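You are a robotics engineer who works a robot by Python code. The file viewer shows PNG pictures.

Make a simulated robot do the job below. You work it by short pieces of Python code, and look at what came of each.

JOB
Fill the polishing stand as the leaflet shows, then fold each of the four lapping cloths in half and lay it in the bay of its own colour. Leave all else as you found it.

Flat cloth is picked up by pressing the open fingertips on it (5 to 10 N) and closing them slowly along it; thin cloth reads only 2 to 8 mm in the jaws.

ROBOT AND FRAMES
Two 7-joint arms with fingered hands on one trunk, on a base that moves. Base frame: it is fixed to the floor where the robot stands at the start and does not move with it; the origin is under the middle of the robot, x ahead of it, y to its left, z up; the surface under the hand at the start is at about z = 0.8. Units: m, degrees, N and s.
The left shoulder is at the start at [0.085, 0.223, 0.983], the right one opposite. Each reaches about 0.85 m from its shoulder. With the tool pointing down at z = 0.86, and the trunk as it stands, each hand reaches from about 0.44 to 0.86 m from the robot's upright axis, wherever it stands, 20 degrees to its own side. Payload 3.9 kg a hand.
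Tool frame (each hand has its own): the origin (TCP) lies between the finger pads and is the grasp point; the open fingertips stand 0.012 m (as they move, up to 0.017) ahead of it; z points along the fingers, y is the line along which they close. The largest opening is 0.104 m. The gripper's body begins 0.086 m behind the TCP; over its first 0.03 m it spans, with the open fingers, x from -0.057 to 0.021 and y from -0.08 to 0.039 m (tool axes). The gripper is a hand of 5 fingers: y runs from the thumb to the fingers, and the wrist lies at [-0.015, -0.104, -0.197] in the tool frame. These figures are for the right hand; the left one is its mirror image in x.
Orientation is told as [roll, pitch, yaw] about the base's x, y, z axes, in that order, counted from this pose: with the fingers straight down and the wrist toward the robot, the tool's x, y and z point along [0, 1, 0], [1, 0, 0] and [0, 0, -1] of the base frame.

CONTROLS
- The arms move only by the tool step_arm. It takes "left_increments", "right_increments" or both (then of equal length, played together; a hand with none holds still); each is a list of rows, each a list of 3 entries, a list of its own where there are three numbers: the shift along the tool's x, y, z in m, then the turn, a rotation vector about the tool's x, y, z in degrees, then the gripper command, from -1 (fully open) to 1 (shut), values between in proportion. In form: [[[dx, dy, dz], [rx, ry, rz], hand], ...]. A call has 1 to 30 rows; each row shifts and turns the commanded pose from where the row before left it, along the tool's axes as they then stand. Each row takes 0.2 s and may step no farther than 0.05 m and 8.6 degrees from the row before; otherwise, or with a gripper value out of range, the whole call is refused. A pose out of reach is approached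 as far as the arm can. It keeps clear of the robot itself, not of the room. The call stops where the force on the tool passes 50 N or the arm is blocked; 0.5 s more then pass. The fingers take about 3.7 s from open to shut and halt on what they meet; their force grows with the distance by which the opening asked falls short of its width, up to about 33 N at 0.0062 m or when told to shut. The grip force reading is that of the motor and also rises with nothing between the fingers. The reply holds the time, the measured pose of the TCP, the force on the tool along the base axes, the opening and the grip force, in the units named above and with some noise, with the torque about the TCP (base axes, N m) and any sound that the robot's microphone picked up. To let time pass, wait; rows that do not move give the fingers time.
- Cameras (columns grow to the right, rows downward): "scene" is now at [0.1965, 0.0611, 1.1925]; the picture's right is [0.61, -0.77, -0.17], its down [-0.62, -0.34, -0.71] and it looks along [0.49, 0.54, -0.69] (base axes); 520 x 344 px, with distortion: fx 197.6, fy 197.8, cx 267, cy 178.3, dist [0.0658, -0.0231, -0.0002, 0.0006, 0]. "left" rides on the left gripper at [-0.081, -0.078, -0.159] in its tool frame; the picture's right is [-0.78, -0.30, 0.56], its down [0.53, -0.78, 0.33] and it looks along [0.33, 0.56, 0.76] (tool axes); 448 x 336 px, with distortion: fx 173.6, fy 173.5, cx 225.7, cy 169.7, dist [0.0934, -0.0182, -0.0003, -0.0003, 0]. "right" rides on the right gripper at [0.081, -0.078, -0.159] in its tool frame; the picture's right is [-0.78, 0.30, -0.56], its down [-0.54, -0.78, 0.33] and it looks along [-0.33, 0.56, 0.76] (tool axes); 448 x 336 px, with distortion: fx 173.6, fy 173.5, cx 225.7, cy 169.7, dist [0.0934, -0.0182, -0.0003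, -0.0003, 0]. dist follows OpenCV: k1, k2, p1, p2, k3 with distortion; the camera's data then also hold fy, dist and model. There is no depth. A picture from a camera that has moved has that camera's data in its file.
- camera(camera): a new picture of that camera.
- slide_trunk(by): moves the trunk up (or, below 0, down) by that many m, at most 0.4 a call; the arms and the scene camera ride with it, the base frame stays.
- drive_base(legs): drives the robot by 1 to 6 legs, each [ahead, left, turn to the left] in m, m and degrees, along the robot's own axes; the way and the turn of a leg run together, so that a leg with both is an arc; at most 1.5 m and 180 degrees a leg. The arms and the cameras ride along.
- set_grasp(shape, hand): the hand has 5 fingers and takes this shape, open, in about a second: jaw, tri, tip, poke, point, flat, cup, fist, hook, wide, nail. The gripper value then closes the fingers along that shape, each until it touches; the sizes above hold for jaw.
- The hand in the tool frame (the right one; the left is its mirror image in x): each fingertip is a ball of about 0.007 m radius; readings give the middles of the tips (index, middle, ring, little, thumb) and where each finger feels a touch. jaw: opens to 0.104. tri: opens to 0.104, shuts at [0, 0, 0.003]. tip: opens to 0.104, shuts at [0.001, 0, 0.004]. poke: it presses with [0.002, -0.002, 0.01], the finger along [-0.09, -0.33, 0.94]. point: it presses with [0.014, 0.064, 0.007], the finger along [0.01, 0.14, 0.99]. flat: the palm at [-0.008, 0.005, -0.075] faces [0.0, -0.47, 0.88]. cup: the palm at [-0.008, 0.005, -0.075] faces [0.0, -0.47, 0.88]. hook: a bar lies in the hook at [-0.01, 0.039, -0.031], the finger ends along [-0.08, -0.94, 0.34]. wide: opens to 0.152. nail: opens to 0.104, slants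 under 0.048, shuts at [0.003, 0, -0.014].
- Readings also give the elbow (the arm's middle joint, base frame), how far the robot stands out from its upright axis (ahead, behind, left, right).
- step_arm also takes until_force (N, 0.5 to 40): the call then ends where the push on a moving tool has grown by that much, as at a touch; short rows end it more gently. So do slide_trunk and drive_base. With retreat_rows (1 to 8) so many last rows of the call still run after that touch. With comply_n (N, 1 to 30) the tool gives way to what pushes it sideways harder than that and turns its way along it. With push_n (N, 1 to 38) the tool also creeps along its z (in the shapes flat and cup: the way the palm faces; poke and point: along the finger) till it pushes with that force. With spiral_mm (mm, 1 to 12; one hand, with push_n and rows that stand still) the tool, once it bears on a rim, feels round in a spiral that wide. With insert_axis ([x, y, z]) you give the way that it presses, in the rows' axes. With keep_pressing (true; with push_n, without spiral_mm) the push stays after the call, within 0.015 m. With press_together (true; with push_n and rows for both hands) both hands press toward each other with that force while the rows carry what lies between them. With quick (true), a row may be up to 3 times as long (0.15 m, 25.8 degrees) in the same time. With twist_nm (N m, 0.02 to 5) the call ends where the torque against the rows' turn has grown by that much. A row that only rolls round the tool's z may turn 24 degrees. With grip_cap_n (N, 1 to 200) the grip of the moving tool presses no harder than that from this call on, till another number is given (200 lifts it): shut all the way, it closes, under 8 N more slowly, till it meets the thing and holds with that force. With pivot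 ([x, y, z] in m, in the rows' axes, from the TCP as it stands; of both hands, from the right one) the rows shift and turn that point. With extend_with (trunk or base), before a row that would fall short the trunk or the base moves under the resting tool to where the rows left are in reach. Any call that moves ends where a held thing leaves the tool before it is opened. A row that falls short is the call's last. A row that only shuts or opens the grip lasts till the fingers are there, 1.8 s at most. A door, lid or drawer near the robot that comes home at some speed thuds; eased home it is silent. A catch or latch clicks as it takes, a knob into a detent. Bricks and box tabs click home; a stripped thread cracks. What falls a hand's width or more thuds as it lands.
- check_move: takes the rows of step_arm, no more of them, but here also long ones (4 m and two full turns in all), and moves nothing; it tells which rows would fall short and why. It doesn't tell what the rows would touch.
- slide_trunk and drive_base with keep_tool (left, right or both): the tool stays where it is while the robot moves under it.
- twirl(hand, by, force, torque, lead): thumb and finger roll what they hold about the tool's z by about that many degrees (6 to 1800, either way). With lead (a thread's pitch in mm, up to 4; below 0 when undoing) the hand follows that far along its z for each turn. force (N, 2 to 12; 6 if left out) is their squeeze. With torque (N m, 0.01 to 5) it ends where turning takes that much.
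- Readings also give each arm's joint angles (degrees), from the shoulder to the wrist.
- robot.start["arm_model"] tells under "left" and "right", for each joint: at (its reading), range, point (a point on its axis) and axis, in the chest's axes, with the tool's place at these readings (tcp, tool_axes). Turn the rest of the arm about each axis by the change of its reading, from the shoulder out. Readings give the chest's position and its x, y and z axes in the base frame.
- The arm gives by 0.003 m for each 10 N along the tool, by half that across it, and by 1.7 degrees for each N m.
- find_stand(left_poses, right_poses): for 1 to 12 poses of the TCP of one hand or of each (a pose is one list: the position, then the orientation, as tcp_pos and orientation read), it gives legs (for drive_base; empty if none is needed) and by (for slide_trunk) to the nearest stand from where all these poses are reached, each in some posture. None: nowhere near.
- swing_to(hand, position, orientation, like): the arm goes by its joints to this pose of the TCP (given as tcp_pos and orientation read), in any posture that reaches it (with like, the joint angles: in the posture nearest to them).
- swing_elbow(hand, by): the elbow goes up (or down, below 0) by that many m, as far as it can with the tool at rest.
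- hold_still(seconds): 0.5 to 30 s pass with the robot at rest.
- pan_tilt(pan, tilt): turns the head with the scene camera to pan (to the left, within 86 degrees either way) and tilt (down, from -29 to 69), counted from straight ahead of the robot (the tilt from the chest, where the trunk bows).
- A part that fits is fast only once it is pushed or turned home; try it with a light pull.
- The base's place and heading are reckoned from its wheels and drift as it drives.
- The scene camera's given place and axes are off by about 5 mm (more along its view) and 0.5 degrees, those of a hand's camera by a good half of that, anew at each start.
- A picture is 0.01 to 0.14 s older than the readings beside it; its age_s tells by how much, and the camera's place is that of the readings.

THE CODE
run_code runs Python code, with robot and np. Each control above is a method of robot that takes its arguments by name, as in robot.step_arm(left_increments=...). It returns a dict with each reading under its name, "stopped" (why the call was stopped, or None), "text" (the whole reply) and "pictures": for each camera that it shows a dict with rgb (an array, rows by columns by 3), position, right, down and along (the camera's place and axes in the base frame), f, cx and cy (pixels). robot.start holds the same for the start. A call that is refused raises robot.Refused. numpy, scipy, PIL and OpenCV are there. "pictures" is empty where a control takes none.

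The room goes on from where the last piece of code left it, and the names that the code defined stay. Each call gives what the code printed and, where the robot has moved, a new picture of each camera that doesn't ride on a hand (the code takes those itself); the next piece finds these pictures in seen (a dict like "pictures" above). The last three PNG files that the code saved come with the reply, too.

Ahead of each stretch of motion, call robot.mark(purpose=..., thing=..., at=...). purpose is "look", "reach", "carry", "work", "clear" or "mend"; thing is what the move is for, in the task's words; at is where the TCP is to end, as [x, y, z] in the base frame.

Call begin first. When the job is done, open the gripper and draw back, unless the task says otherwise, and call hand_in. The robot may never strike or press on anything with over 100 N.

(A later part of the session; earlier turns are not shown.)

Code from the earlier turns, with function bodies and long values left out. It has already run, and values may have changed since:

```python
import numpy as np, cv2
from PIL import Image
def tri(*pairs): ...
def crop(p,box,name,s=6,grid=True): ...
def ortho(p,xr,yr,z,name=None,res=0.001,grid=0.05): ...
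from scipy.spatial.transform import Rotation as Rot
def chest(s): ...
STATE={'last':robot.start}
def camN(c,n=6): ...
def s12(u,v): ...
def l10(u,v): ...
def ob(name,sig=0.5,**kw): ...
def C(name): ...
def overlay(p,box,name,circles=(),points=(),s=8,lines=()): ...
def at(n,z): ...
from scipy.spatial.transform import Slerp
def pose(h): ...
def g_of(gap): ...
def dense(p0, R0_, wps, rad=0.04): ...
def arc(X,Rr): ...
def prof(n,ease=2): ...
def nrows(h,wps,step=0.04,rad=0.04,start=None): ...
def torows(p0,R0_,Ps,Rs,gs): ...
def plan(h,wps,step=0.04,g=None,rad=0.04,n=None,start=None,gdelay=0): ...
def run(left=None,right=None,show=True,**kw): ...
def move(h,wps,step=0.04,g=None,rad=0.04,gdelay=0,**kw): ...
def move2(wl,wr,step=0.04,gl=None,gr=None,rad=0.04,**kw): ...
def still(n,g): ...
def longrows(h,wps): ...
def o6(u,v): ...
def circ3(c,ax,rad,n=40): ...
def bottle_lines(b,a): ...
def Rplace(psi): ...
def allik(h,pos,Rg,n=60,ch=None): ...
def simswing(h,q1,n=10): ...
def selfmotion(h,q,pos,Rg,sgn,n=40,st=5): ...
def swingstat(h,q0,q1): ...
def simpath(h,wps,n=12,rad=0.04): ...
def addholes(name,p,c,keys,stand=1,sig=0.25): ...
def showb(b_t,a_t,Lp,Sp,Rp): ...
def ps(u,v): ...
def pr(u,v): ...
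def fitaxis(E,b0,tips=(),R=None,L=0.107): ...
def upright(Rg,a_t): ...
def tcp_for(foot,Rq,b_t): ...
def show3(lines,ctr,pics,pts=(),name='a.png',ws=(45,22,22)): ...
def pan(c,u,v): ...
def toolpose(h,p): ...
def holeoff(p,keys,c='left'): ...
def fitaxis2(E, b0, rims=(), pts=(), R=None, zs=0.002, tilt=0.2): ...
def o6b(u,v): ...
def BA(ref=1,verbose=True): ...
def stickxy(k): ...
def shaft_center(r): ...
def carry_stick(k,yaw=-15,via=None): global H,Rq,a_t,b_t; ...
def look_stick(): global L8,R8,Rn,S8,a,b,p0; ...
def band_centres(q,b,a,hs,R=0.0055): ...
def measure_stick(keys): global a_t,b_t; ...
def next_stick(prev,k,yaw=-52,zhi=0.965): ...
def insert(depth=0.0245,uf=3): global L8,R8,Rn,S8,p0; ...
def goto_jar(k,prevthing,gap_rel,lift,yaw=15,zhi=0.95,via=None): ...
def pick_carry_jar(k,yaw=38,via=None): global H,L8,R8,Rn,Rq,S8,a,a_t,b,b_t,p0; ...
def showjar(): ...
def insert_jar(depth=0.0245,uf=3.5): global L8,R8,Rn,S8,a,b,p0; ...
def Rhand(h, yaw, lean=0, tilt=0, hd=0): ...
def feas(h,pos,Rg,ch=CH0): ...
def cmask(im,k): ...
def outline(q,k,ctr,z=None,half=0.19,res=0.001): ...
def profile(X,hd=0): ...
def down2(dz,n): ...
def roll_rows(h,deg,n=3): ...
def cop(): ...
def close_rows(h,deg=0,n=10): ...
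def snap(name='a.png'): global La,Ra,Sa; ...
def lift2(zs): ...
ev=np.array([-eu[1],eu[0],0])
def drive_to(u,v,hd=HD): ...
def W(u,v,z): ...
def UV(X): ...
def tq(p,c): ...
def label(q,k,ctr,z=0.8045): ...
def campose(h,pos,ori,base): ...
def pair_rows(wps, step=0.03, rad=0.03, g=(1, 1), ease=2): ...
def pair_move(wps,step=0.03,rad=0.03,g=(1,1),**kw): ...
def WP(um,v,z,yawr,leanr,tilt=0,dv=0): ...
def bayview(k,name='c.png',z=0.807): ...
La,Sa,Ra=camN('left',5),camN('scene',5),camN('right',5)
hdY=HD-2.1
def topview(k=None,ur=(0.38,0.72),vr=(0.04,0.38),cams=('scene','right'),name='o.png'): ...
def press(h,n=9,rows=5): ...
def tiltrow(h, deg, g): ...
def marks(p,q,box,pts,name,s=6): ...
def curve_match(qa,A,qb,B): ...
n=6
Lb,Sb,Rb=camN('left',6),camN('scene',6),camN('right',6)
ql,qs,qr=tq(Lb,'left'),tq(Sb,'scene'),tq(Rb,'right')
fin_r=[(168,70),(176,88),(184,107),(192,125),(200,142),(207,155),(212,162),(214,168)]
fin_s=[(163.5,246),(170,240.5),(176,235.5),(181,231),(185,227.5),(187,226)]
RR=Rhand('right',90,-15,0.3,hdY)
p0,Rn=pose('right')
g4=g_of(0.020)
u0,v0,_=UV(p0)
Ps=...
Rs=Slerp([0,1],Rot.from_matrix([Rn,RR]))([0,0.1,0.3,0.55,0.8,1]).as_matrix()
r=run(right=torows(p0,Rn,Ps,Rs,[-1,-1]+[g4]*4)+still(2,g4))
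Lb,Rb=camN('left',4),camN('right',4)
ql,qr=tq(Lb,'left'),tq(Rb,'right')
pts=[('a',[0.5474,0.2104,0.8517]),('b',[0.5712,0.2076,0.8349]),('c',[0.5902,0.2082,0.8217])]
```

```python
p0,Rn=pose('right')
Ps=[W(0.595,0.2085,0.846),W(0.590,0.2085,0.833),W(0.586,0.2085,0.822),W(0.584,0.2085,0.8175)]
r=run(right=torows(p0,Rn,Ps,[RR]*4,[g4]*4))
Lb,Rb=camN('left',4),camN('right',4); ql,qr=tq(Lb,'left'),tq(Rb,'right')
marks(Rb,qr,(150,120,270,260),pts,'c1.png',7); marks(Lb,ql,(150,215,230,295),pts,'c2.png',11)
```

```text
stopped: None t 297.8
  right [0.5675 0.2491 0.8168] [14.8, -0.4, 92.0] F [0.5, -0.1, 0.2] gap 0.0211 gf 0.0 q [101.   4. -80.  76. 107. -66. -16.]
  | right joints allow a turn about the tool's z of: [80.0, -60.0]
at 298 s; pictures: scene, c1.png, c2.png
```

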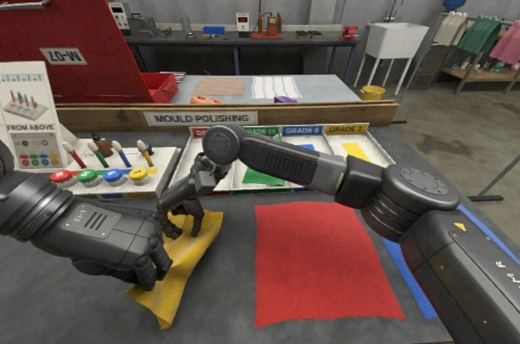

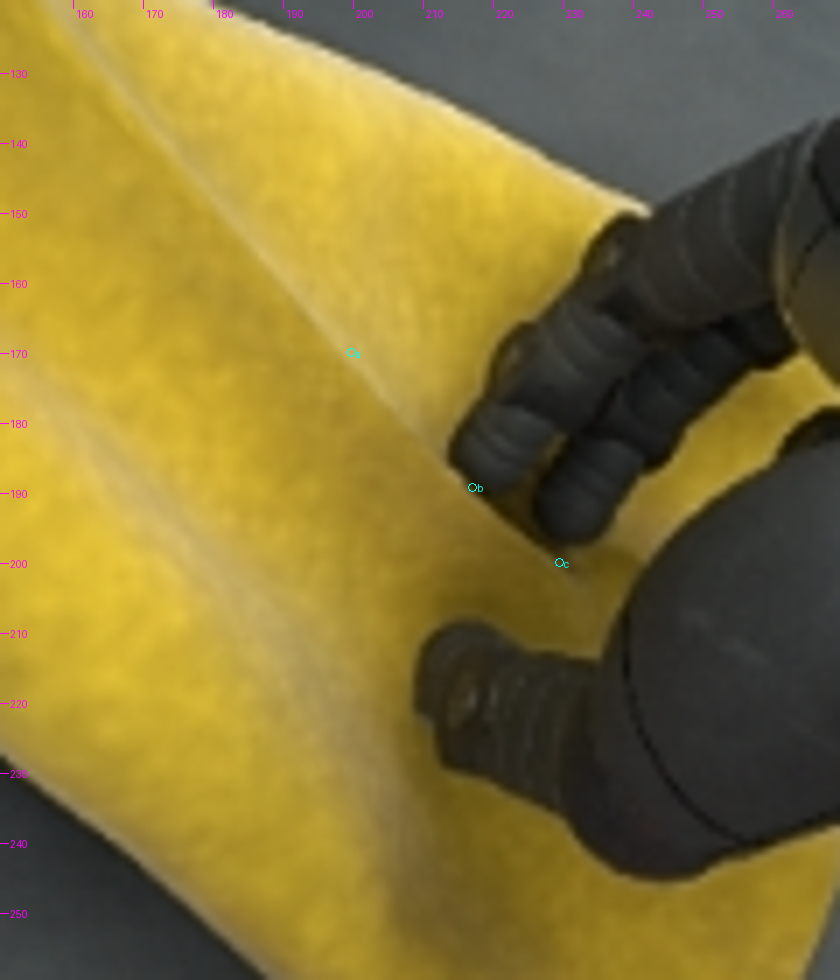

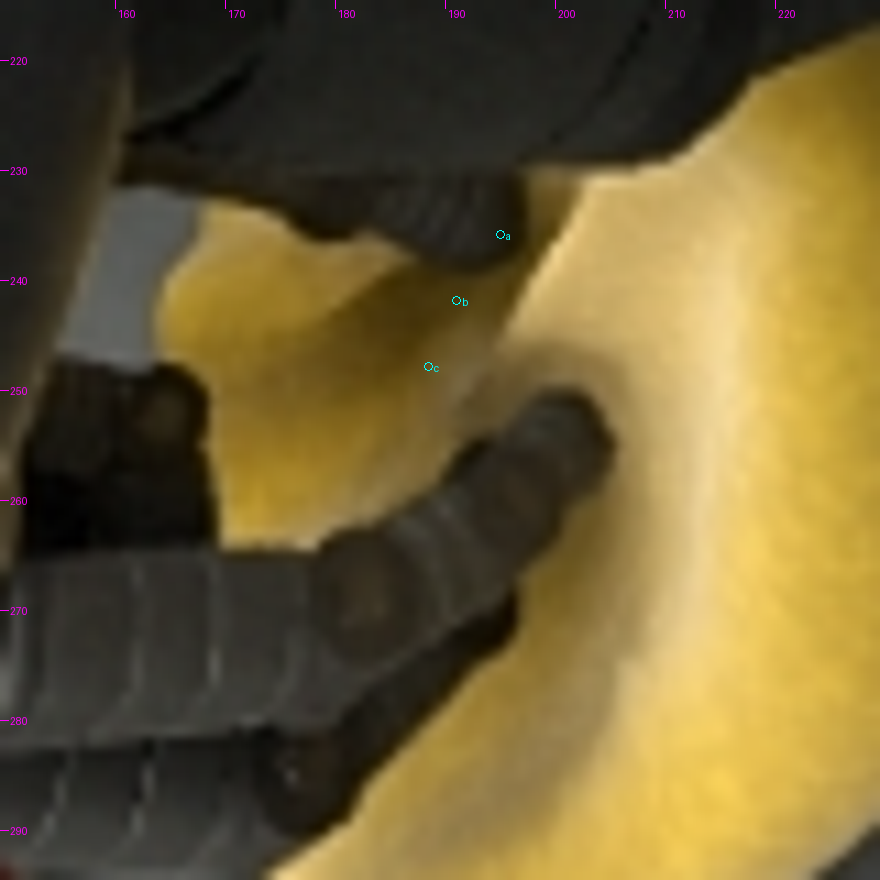

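```python
p0,Rn=pose('right')
r=run(right=torows(p0,Rn,[W(0.584,0.2088,0.8155)],[Rhand('right',90,-10,0.8,hdY)],[g4])+still(2,1.0),grip_cap_n=15); print(r['right_fingertips'])
p0,Rn=pose('right'); R2=Rhand('right',90,-4,0.5,hdY)
r=run(right=torows(p0,Rn,[W(0.586,0.2088,0.819),W(0.591,0.2088,0.828),W(0.596,0.2088,0.838)],[Rn,R2,R2],[1.0]*3)); print(r['right_fingertips'])
Lb,Rb=camN('left',4),camN('right',4); ql,qr=tq(Lb,'left'),tq(Rb,'right')
marks(Rb,qr,(110,90,270,290),[],'c1.png',5); marks(Lb,ql,(140,215,240,315),[],'c2.png',9)
```

```text
stopped: None t 300.3
  right [0.5678 0.2482 0.8163] [10.1, -0.7, 92.1] F [-0.6, 0.3, 1.1] gap 0.0 gf 14.9 q [101.   6. -81.  80. 104. -64. -14.]
  | right joints allow a turn about the tool's z of: [70.0, -70.0]
[[0.0107, 0.0003, 0.0039], [-0.0056, 0.003, 0.0051], [-0.025, -0.0071, -0.0631], [-0.0366, -0.0079, -0.0681], [0.0015, -0.0112, 0.004]]
stopped: None t 301.4
  right [0.5804 0.2502 0.8375] [4.0, -0.4, 91.6] F [-0.6, 0.4, 0.4] gap 0.0 gf 14.9 q [105.   6. -81.  82. 100. -63. -12.]
  | right joints allow a turn about the tool's z of: [70.0, -70.0]
[[0.0088, 0.0032, 0.0042], [-0.0072, 0.0027, 0.0051], [-0.0245, -0.0038, -0.0658], [-0.0374, -0.0056, -0.0708], [-0.0003, -0.0112, 0.0043]]
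at 302 s; pictures: scene, c1.png, c2.png
```

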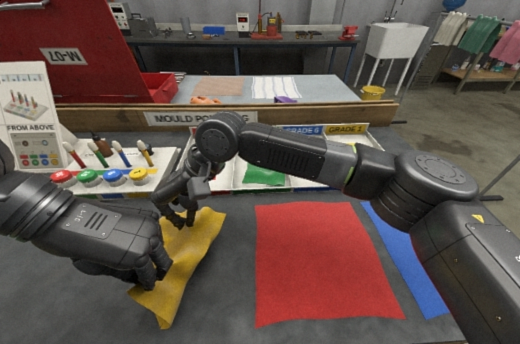

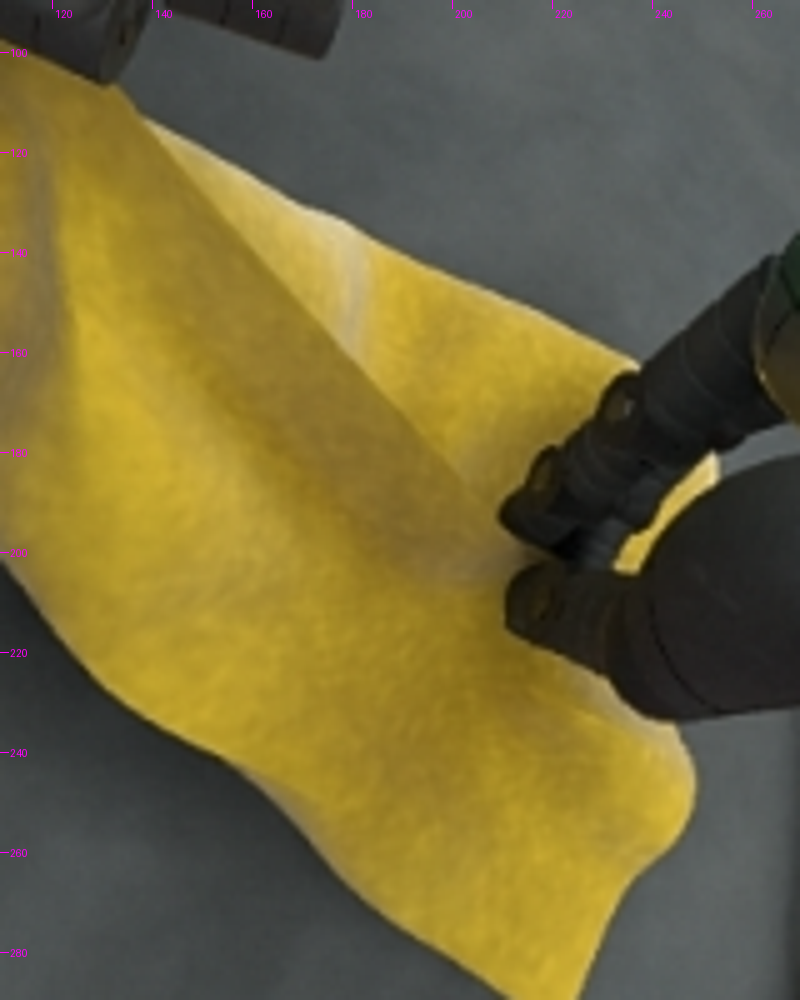

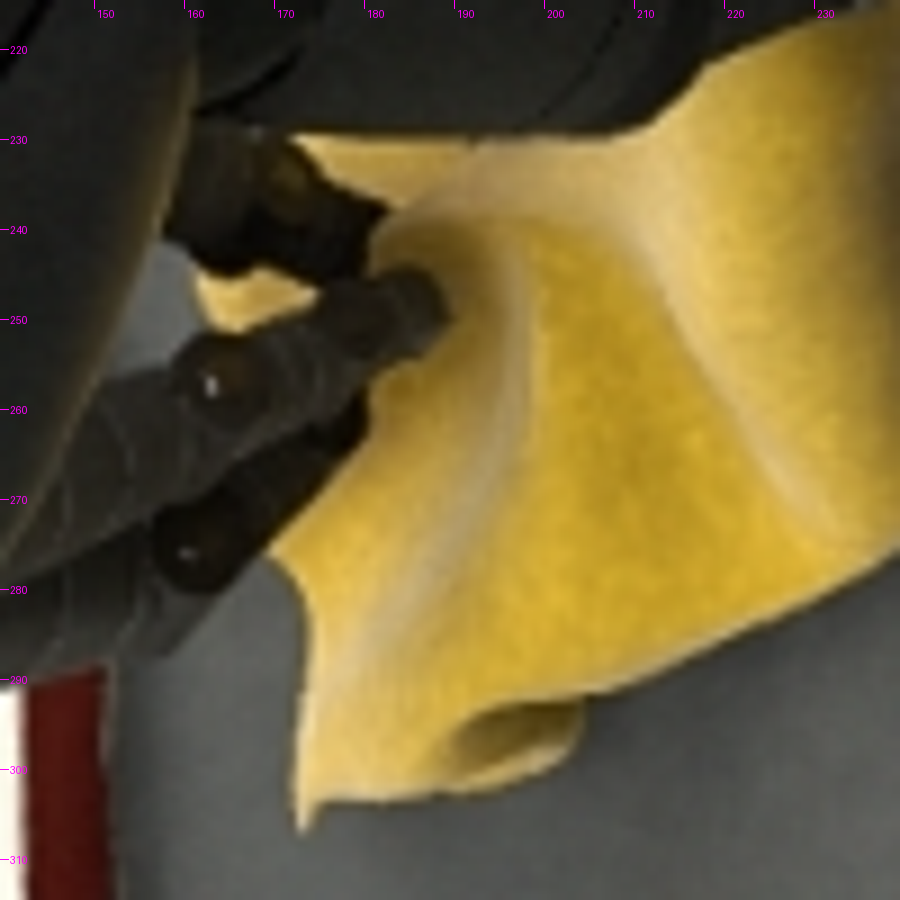

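```python
robot.mark(purpose='carry',thing='yellow lapping cloth',at=W(0.455,0.2144,0.985).round(3).tolist())
RLn=pose('left')[1]; R2=Rhand('right',88,5,0.3,hdY)
wps=[(W(0.458,0.2144,0.905),RLn,W(0.598,0.2088,0.89),Rhand('right',89,2,0.3,hdY)),(W(0.456,0.2144,0.985),RLn,W(0.598,0.2088,0.985),R2)]
r=pair_move(wps,step=0.025)
snap(); Lb,Sb,Rb=camN('left',4),camN('scene',4),camN('right',4); ql,qs,qr=tq(Lb,'left'),tq(Sb,'scene'),tq(Rb,'right')
crop(Sb,(60,120,240,330),'c2.png',s=5)
```

```text
stopped: None t 303.6
  left [0.4397 0.246  0.985 ] [-0.2, -0.6, -88.1] F [0.0, 0.2, -0.4] gap 0.0 gf 15.3 q [119.  63. -64. 122. 133. -83. -21.]
  right [0.582  0.2503 0.9856] [-5.0, -0.5, 90.0] F [0.2, 0.3, 0.0] gap 0.0 gf 14.9 q [121.   4. -74.  78. 103. -71.  -9.]
  | left joints allow a turn about the tool's z of: [90.0, -190.0]
  | right joints allow a turn about the tool's z of: [90.0, -60.0]
at 306 s; pictures: scene, a.png, c2.png
```

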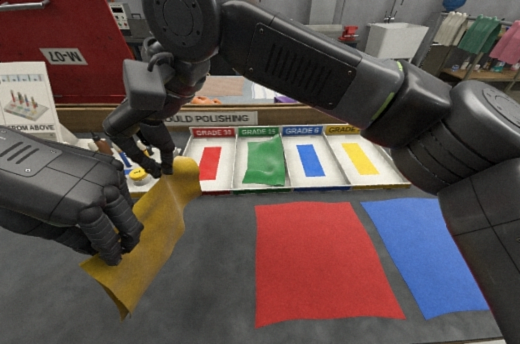

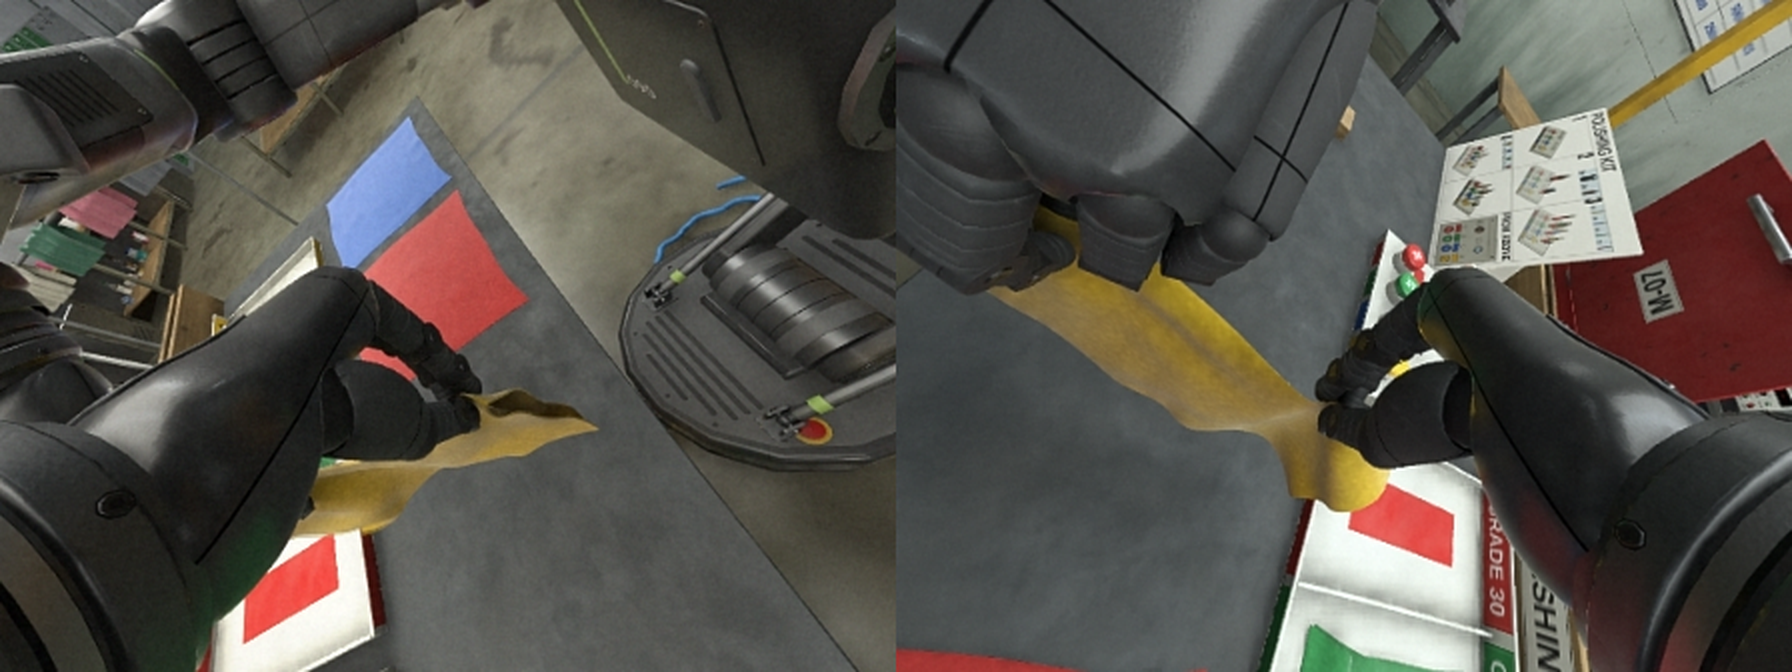

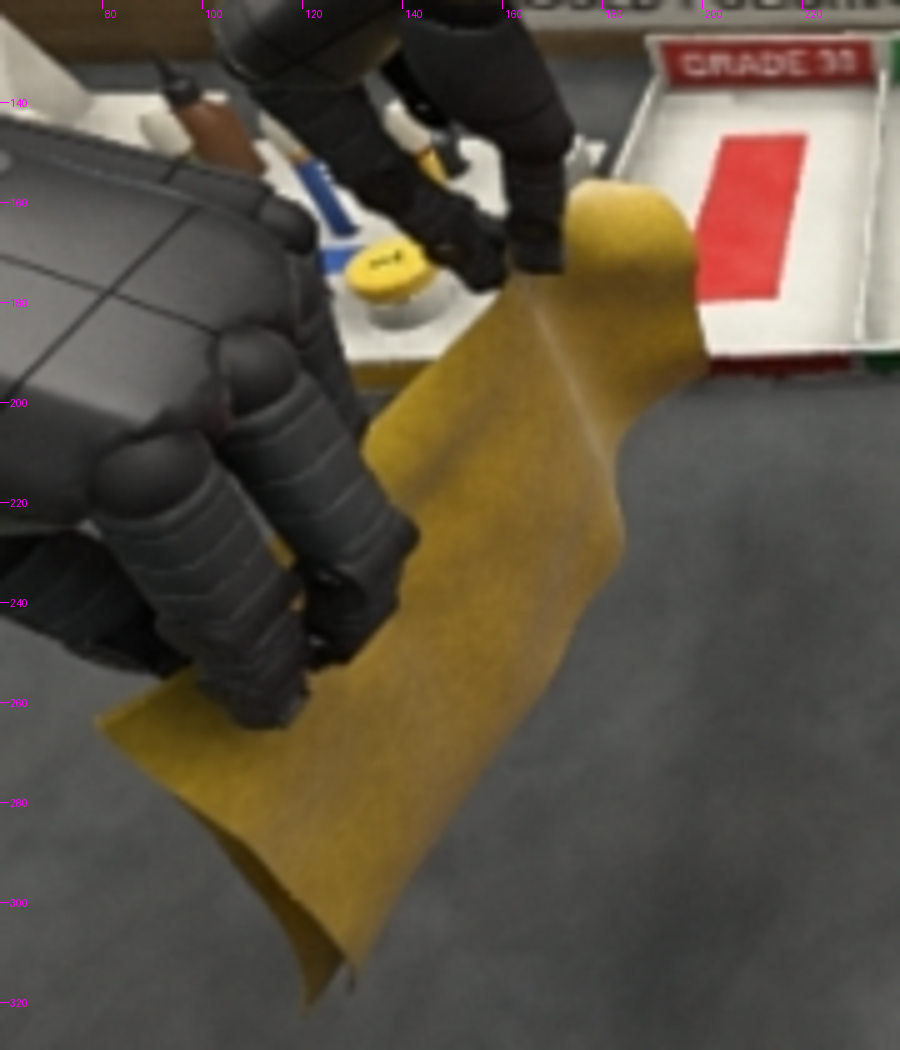

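```python
print('R far corner',tri((qs,(201,193)),(qr,(197,248))))
print('L near corner',tri((qs,(121,322)),(ql,(299,214))),'R near',tri((qs,(131,315)),(ql,(290,209))))
print('fold near end',tri((qs,(78,263)),(ql,(243,202))))
SEP=0.142; bv=-0.296
robot.mark(purpose='carry',thing='yellow lapping cloth',at=W(0.759,bv-0.04,0.833).round(3).tolist())
r=drive_to(0.225,bv+0.125)
snap(); qs=tq(Sa,'scene')
for k,v in (('y',-0.296),('b',-0.1305)): print(k,label(qs,k,(0.854,v)))
ortho(qs,(0.66,1.06),(-0.45,0.12),0.819,'o.png',res=0.0006,grid=0.05)
print(UV(pose('left')[0]),UV(pose('right')[0]))
```

```text
R far corner (array([0.64323681, 0.17166849, 0.87942993]), [0.0033, 0.0033])
L near corner (array([0.41427005, 0.23356677, 0.87623018]), [0.0005, 0.0005]) R near (array([0.42071255, 0.22282868, 0.87867139]), [0.0004, 0.0004])
fold near end (array([0.43626052, 0.23024946, 0.99701879]), [0.0006, 0.0006])
leg [ 0.113 -0.224  0.1  ]
stopped None dt 4.3 u,v 0.225 -0.172 3.9 gaps 0.0 0.0
y (array([ 0.8597, -0.2891]), np.float64(0.4), np.int64(10491))
b (array([ 0.858 , -0.1247]), np.float64(0.7), np.int64(10000))
[ 0.56879976 -0.00839792  0.9845    ] [ 0.71180718 -0.01328552  0.9847    ]
at 311 s; pictures: scene, a.png, o.png
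```

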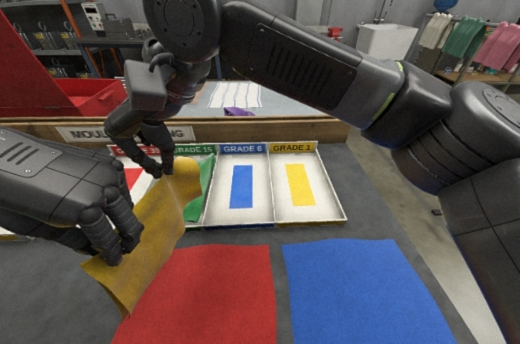

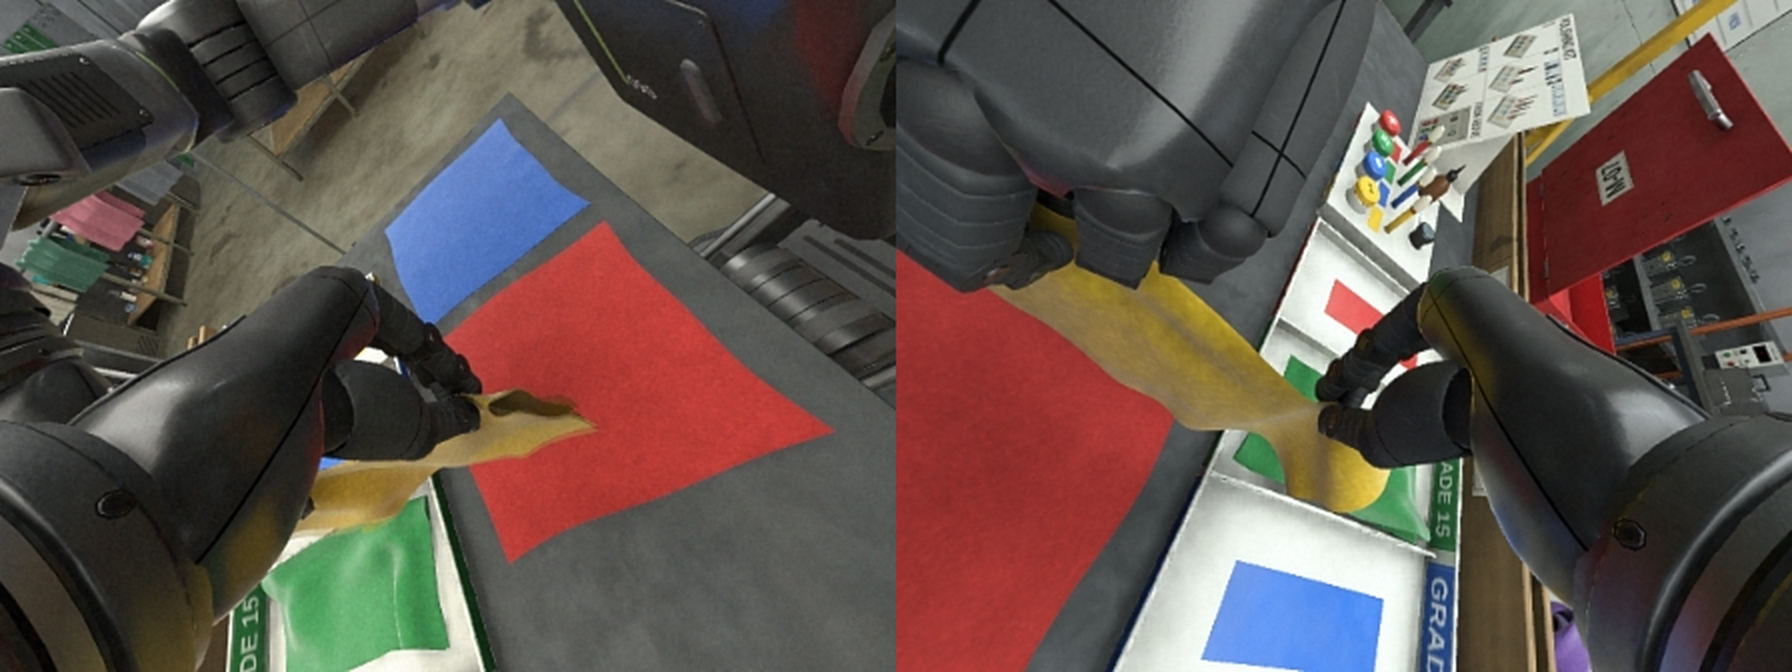

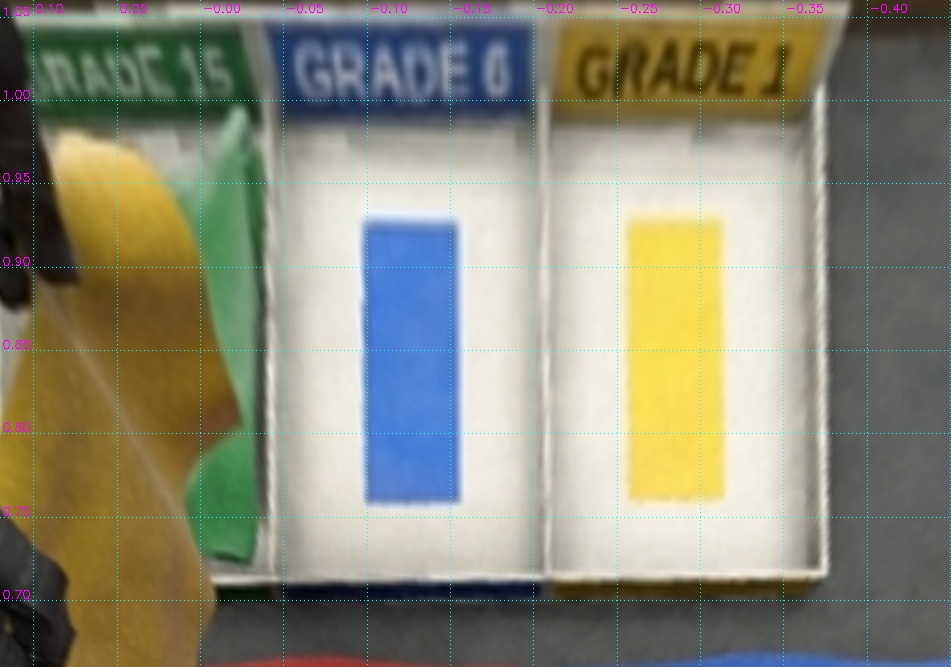

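```python
bv=-0.292; um=0.841
wps=[WP(0.75,bv+0.228,0.985,88,5),WP(um,bv+0.215,0.952,86,7),WP(um,bv+0.185,0.912,86,7),WP(um,bv+0.125,0.876,87,6),WP(um,bv+0.06,0.856,88,5,3)]
r=pair_move(wps,step=0.028)
snap(); 
def bayview2(cv_,name='c.png',z=0.807,dv=0.14):
    ims=[]
    for p,c_ in ((La,'left'),(Ra,'right'),(Sa,'scene')):
        im=ortho(tq(p,c_),(0.68,1.04),(cv_-dv,cv_+dv),z,'/tmp/t.png',res=0.0005,grid=0.05); ims.append(np.array(Image.open('/tmp/t.png'))[:718,:int(dv*4000)-2])
    Image.fromarray(np.hstack(ims)).save(name)
bayview2(bv+0.06)
```

```text
stopped: None t 315.3
  left [ 0.7843 -0.1768  0.8558] [0.0, 2.9, -86.0] F [-0.3, 0.3, -0.3] gap 0.0 gf 14.8 q [108.  16. -81.  79. 106. -70. -28.]
  right [ 0.9259 -0.1671  0.8566] [-4.9, -3.1, 92.1] F [0.4, 0.2, 0.1] gap 0.0 gf 14.9 q [105.  16. -72.  46. 110. -78. -62.]
  | left joints allow a turn about the tool's z of: [70.0, -170.0]
  | right joints allow a turn about the tool's z of: [90.0, -10.0]
at 315 s; pictures: scene, a.png, t.png, c.png
```

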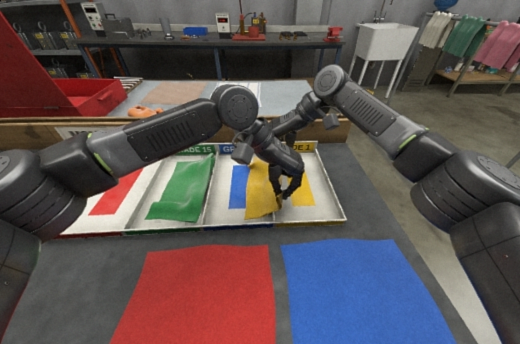

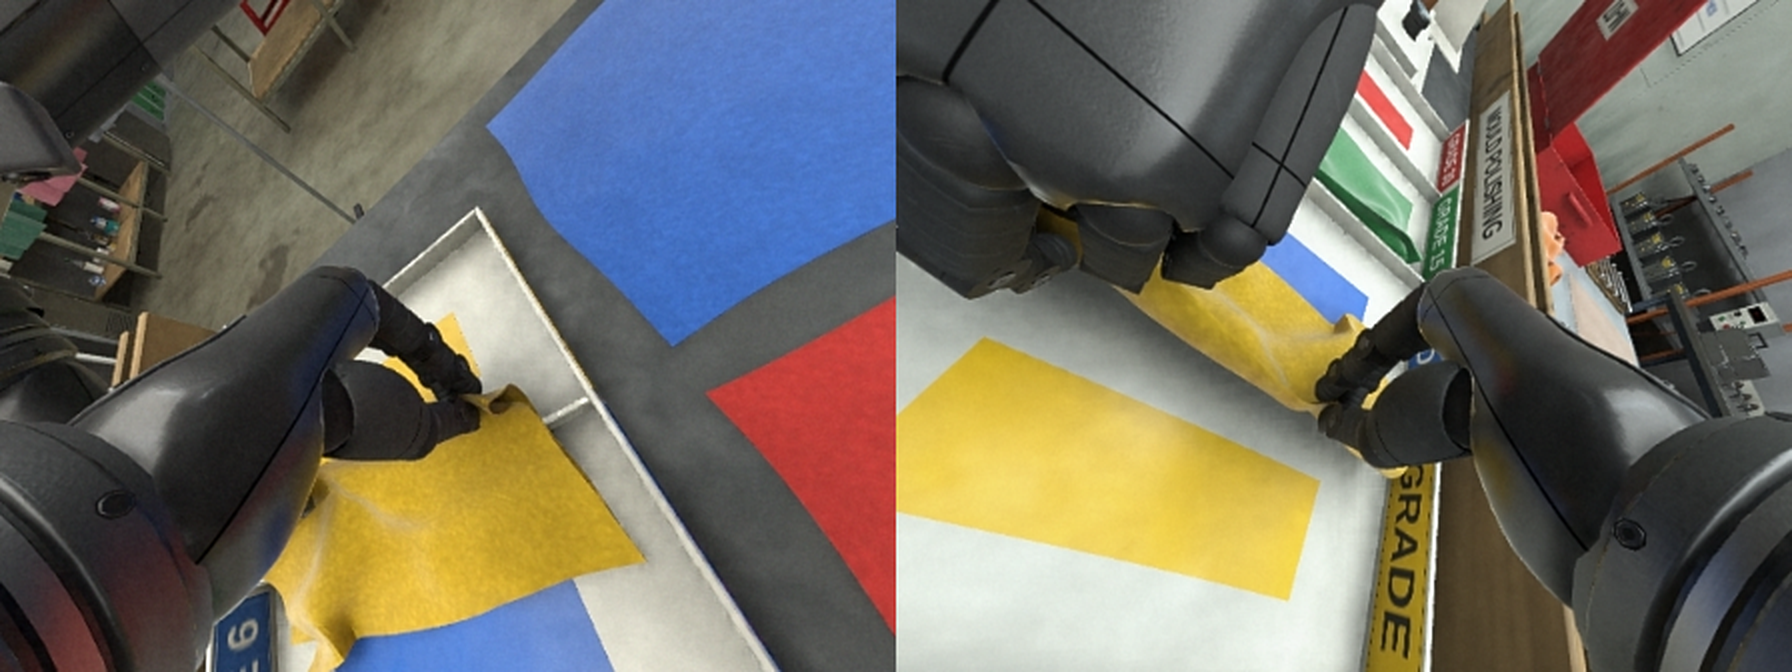

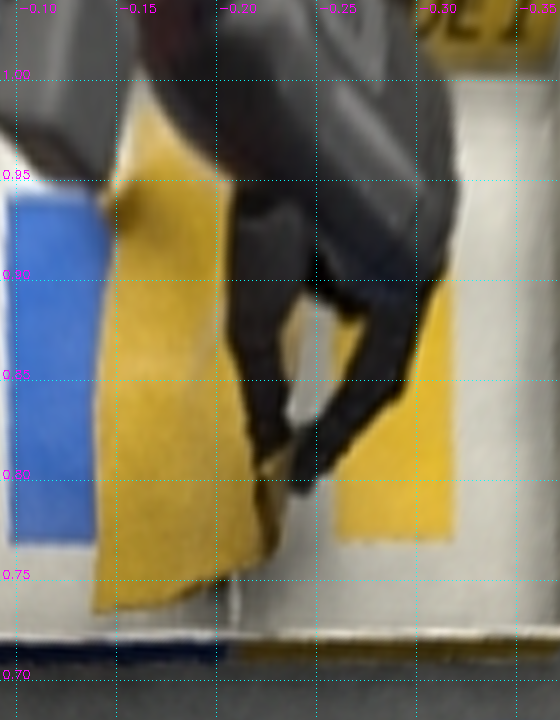

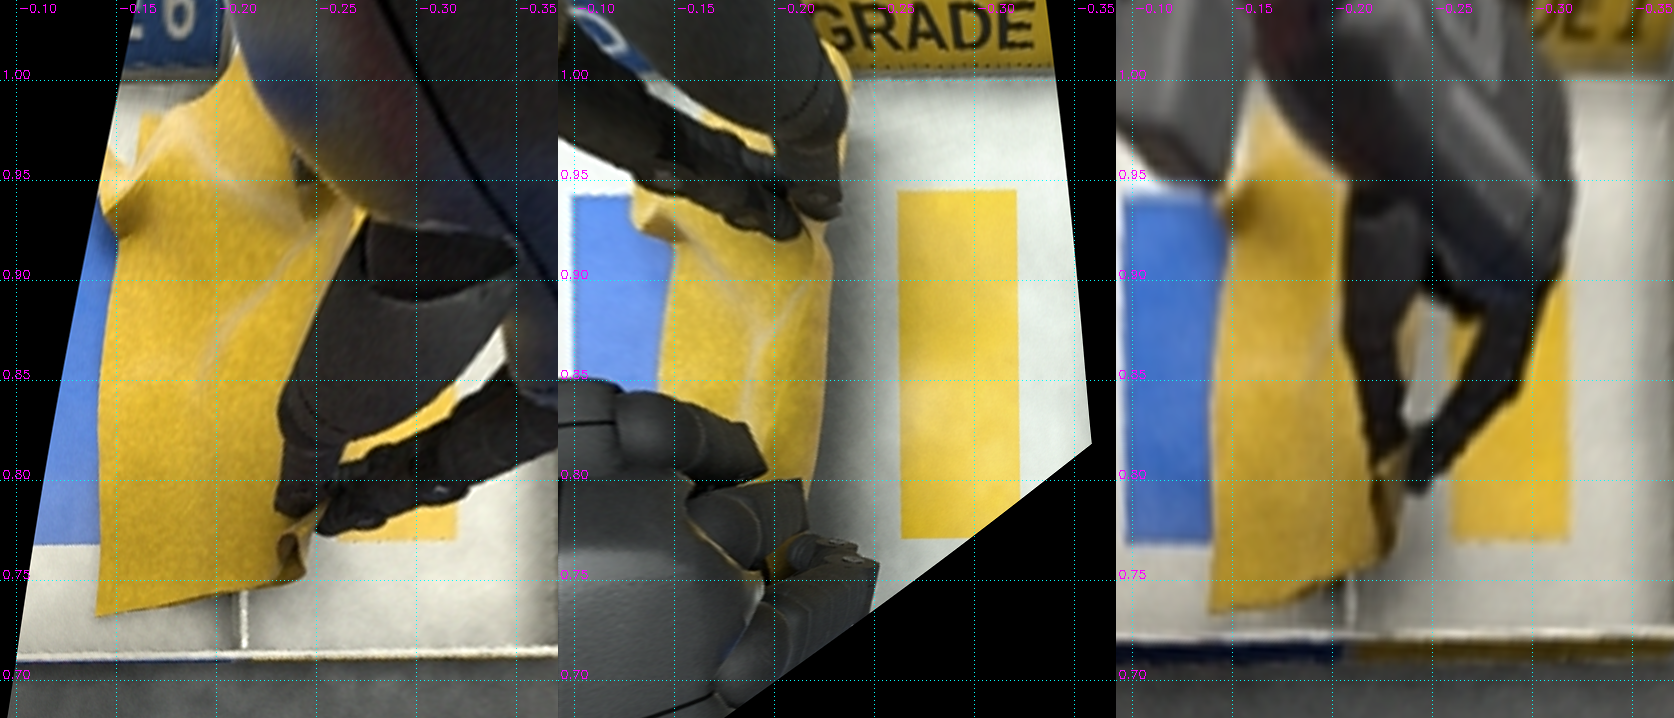

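```python
Lb,Sb,Rb=camN('left',6),camN('scene',6),camN('right',6); ql,qs,qr=tq(Lb,'left'),tq(Sb,'scene'),tq(Rb,'right')
crop(Lb,(115,250,215,336),'c1.png',s=10); crop(Rb,(190,135,270,245),'c2.png',s=9); crop(Sb,(230,145,300,225),'c3.png',s=12)
```

```text
at 315 s; pictures: c1.png, c2.png, c3.png
```

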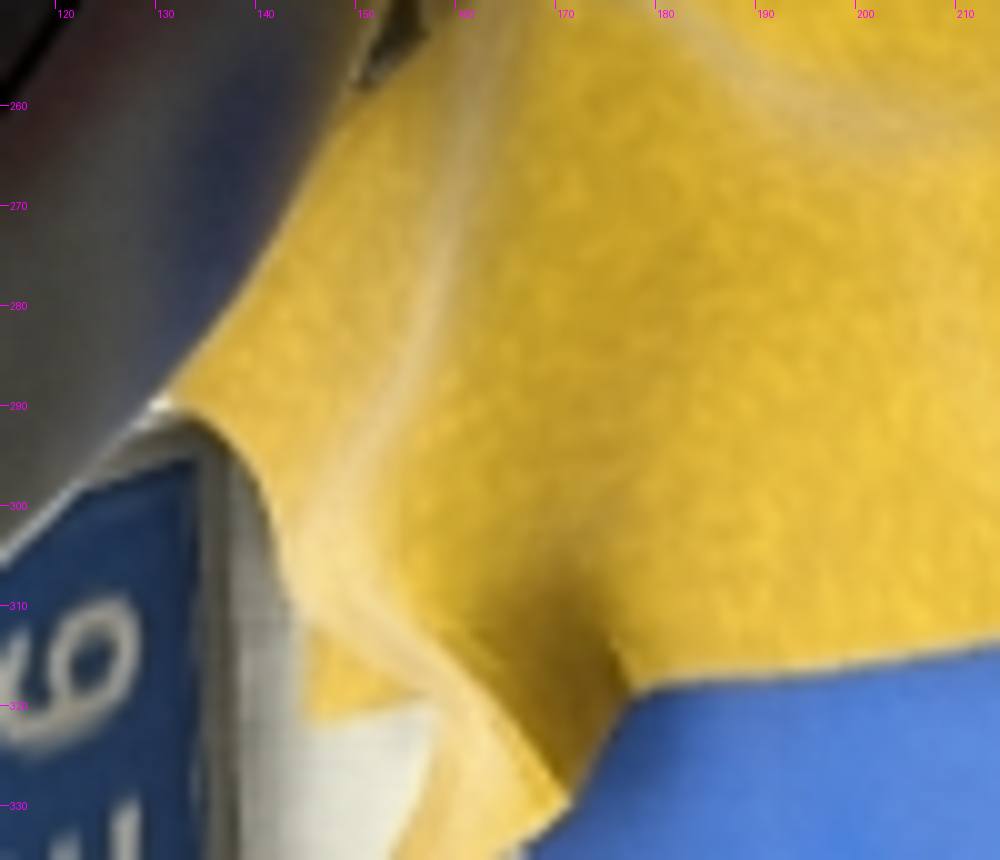

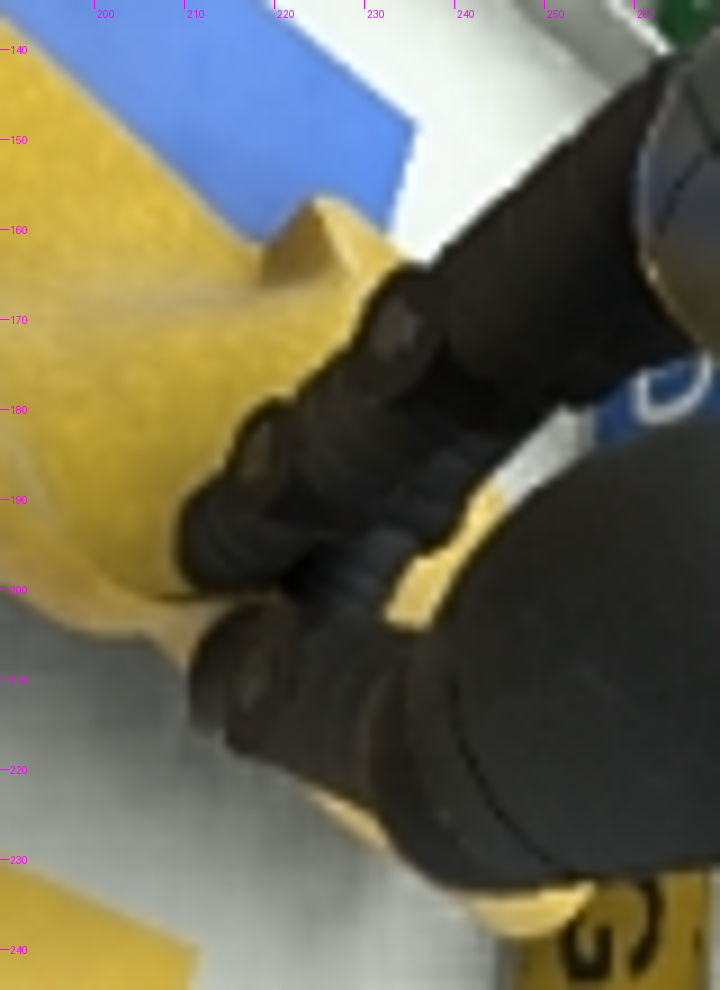

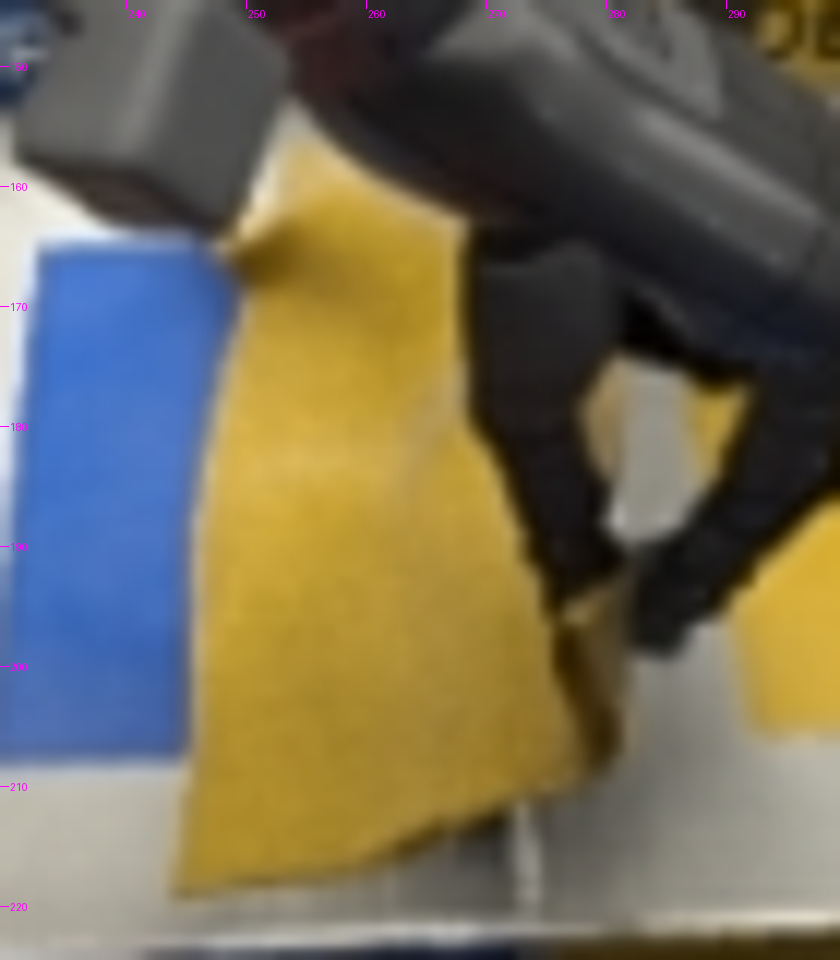

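```python
wps=[WP(um,bv+0.03,0.841,88,5,8),WP(um,bv-0.002,0.8255,88,5,14),WP(um,bv-0.036,0.8235,88,5,12)]
r=pair_move(wps,step=0.016,rad=0.015)
snap(); bayview2(bv)
```

```text
stopped: None t 317.8
  left [ 0.7911 -0.274   0.8233] [0.1, 12.2, -86.0] F [-0.6, 0.5, -0.4] gap 0.0 gf 14.2 q [109.  -6. -86.  58. 102. -73. -26.]
  right [ 0.9333 -0.2644  0.8229] [-4.7, -12.2, 92.1] F [0.3, 0.5, 0.4] gap 0.0 gf 14.6 q [ 98.  28. -67.  46. 117. -80. -74.]
  | left joints allow a turn about the tool's z of: [30.0, -90.0]
  | right joints allow a turn about the tool's z of: [90.0, -20.0]
at 318 s; pictures: scene, a.png, t.png, c.png
```

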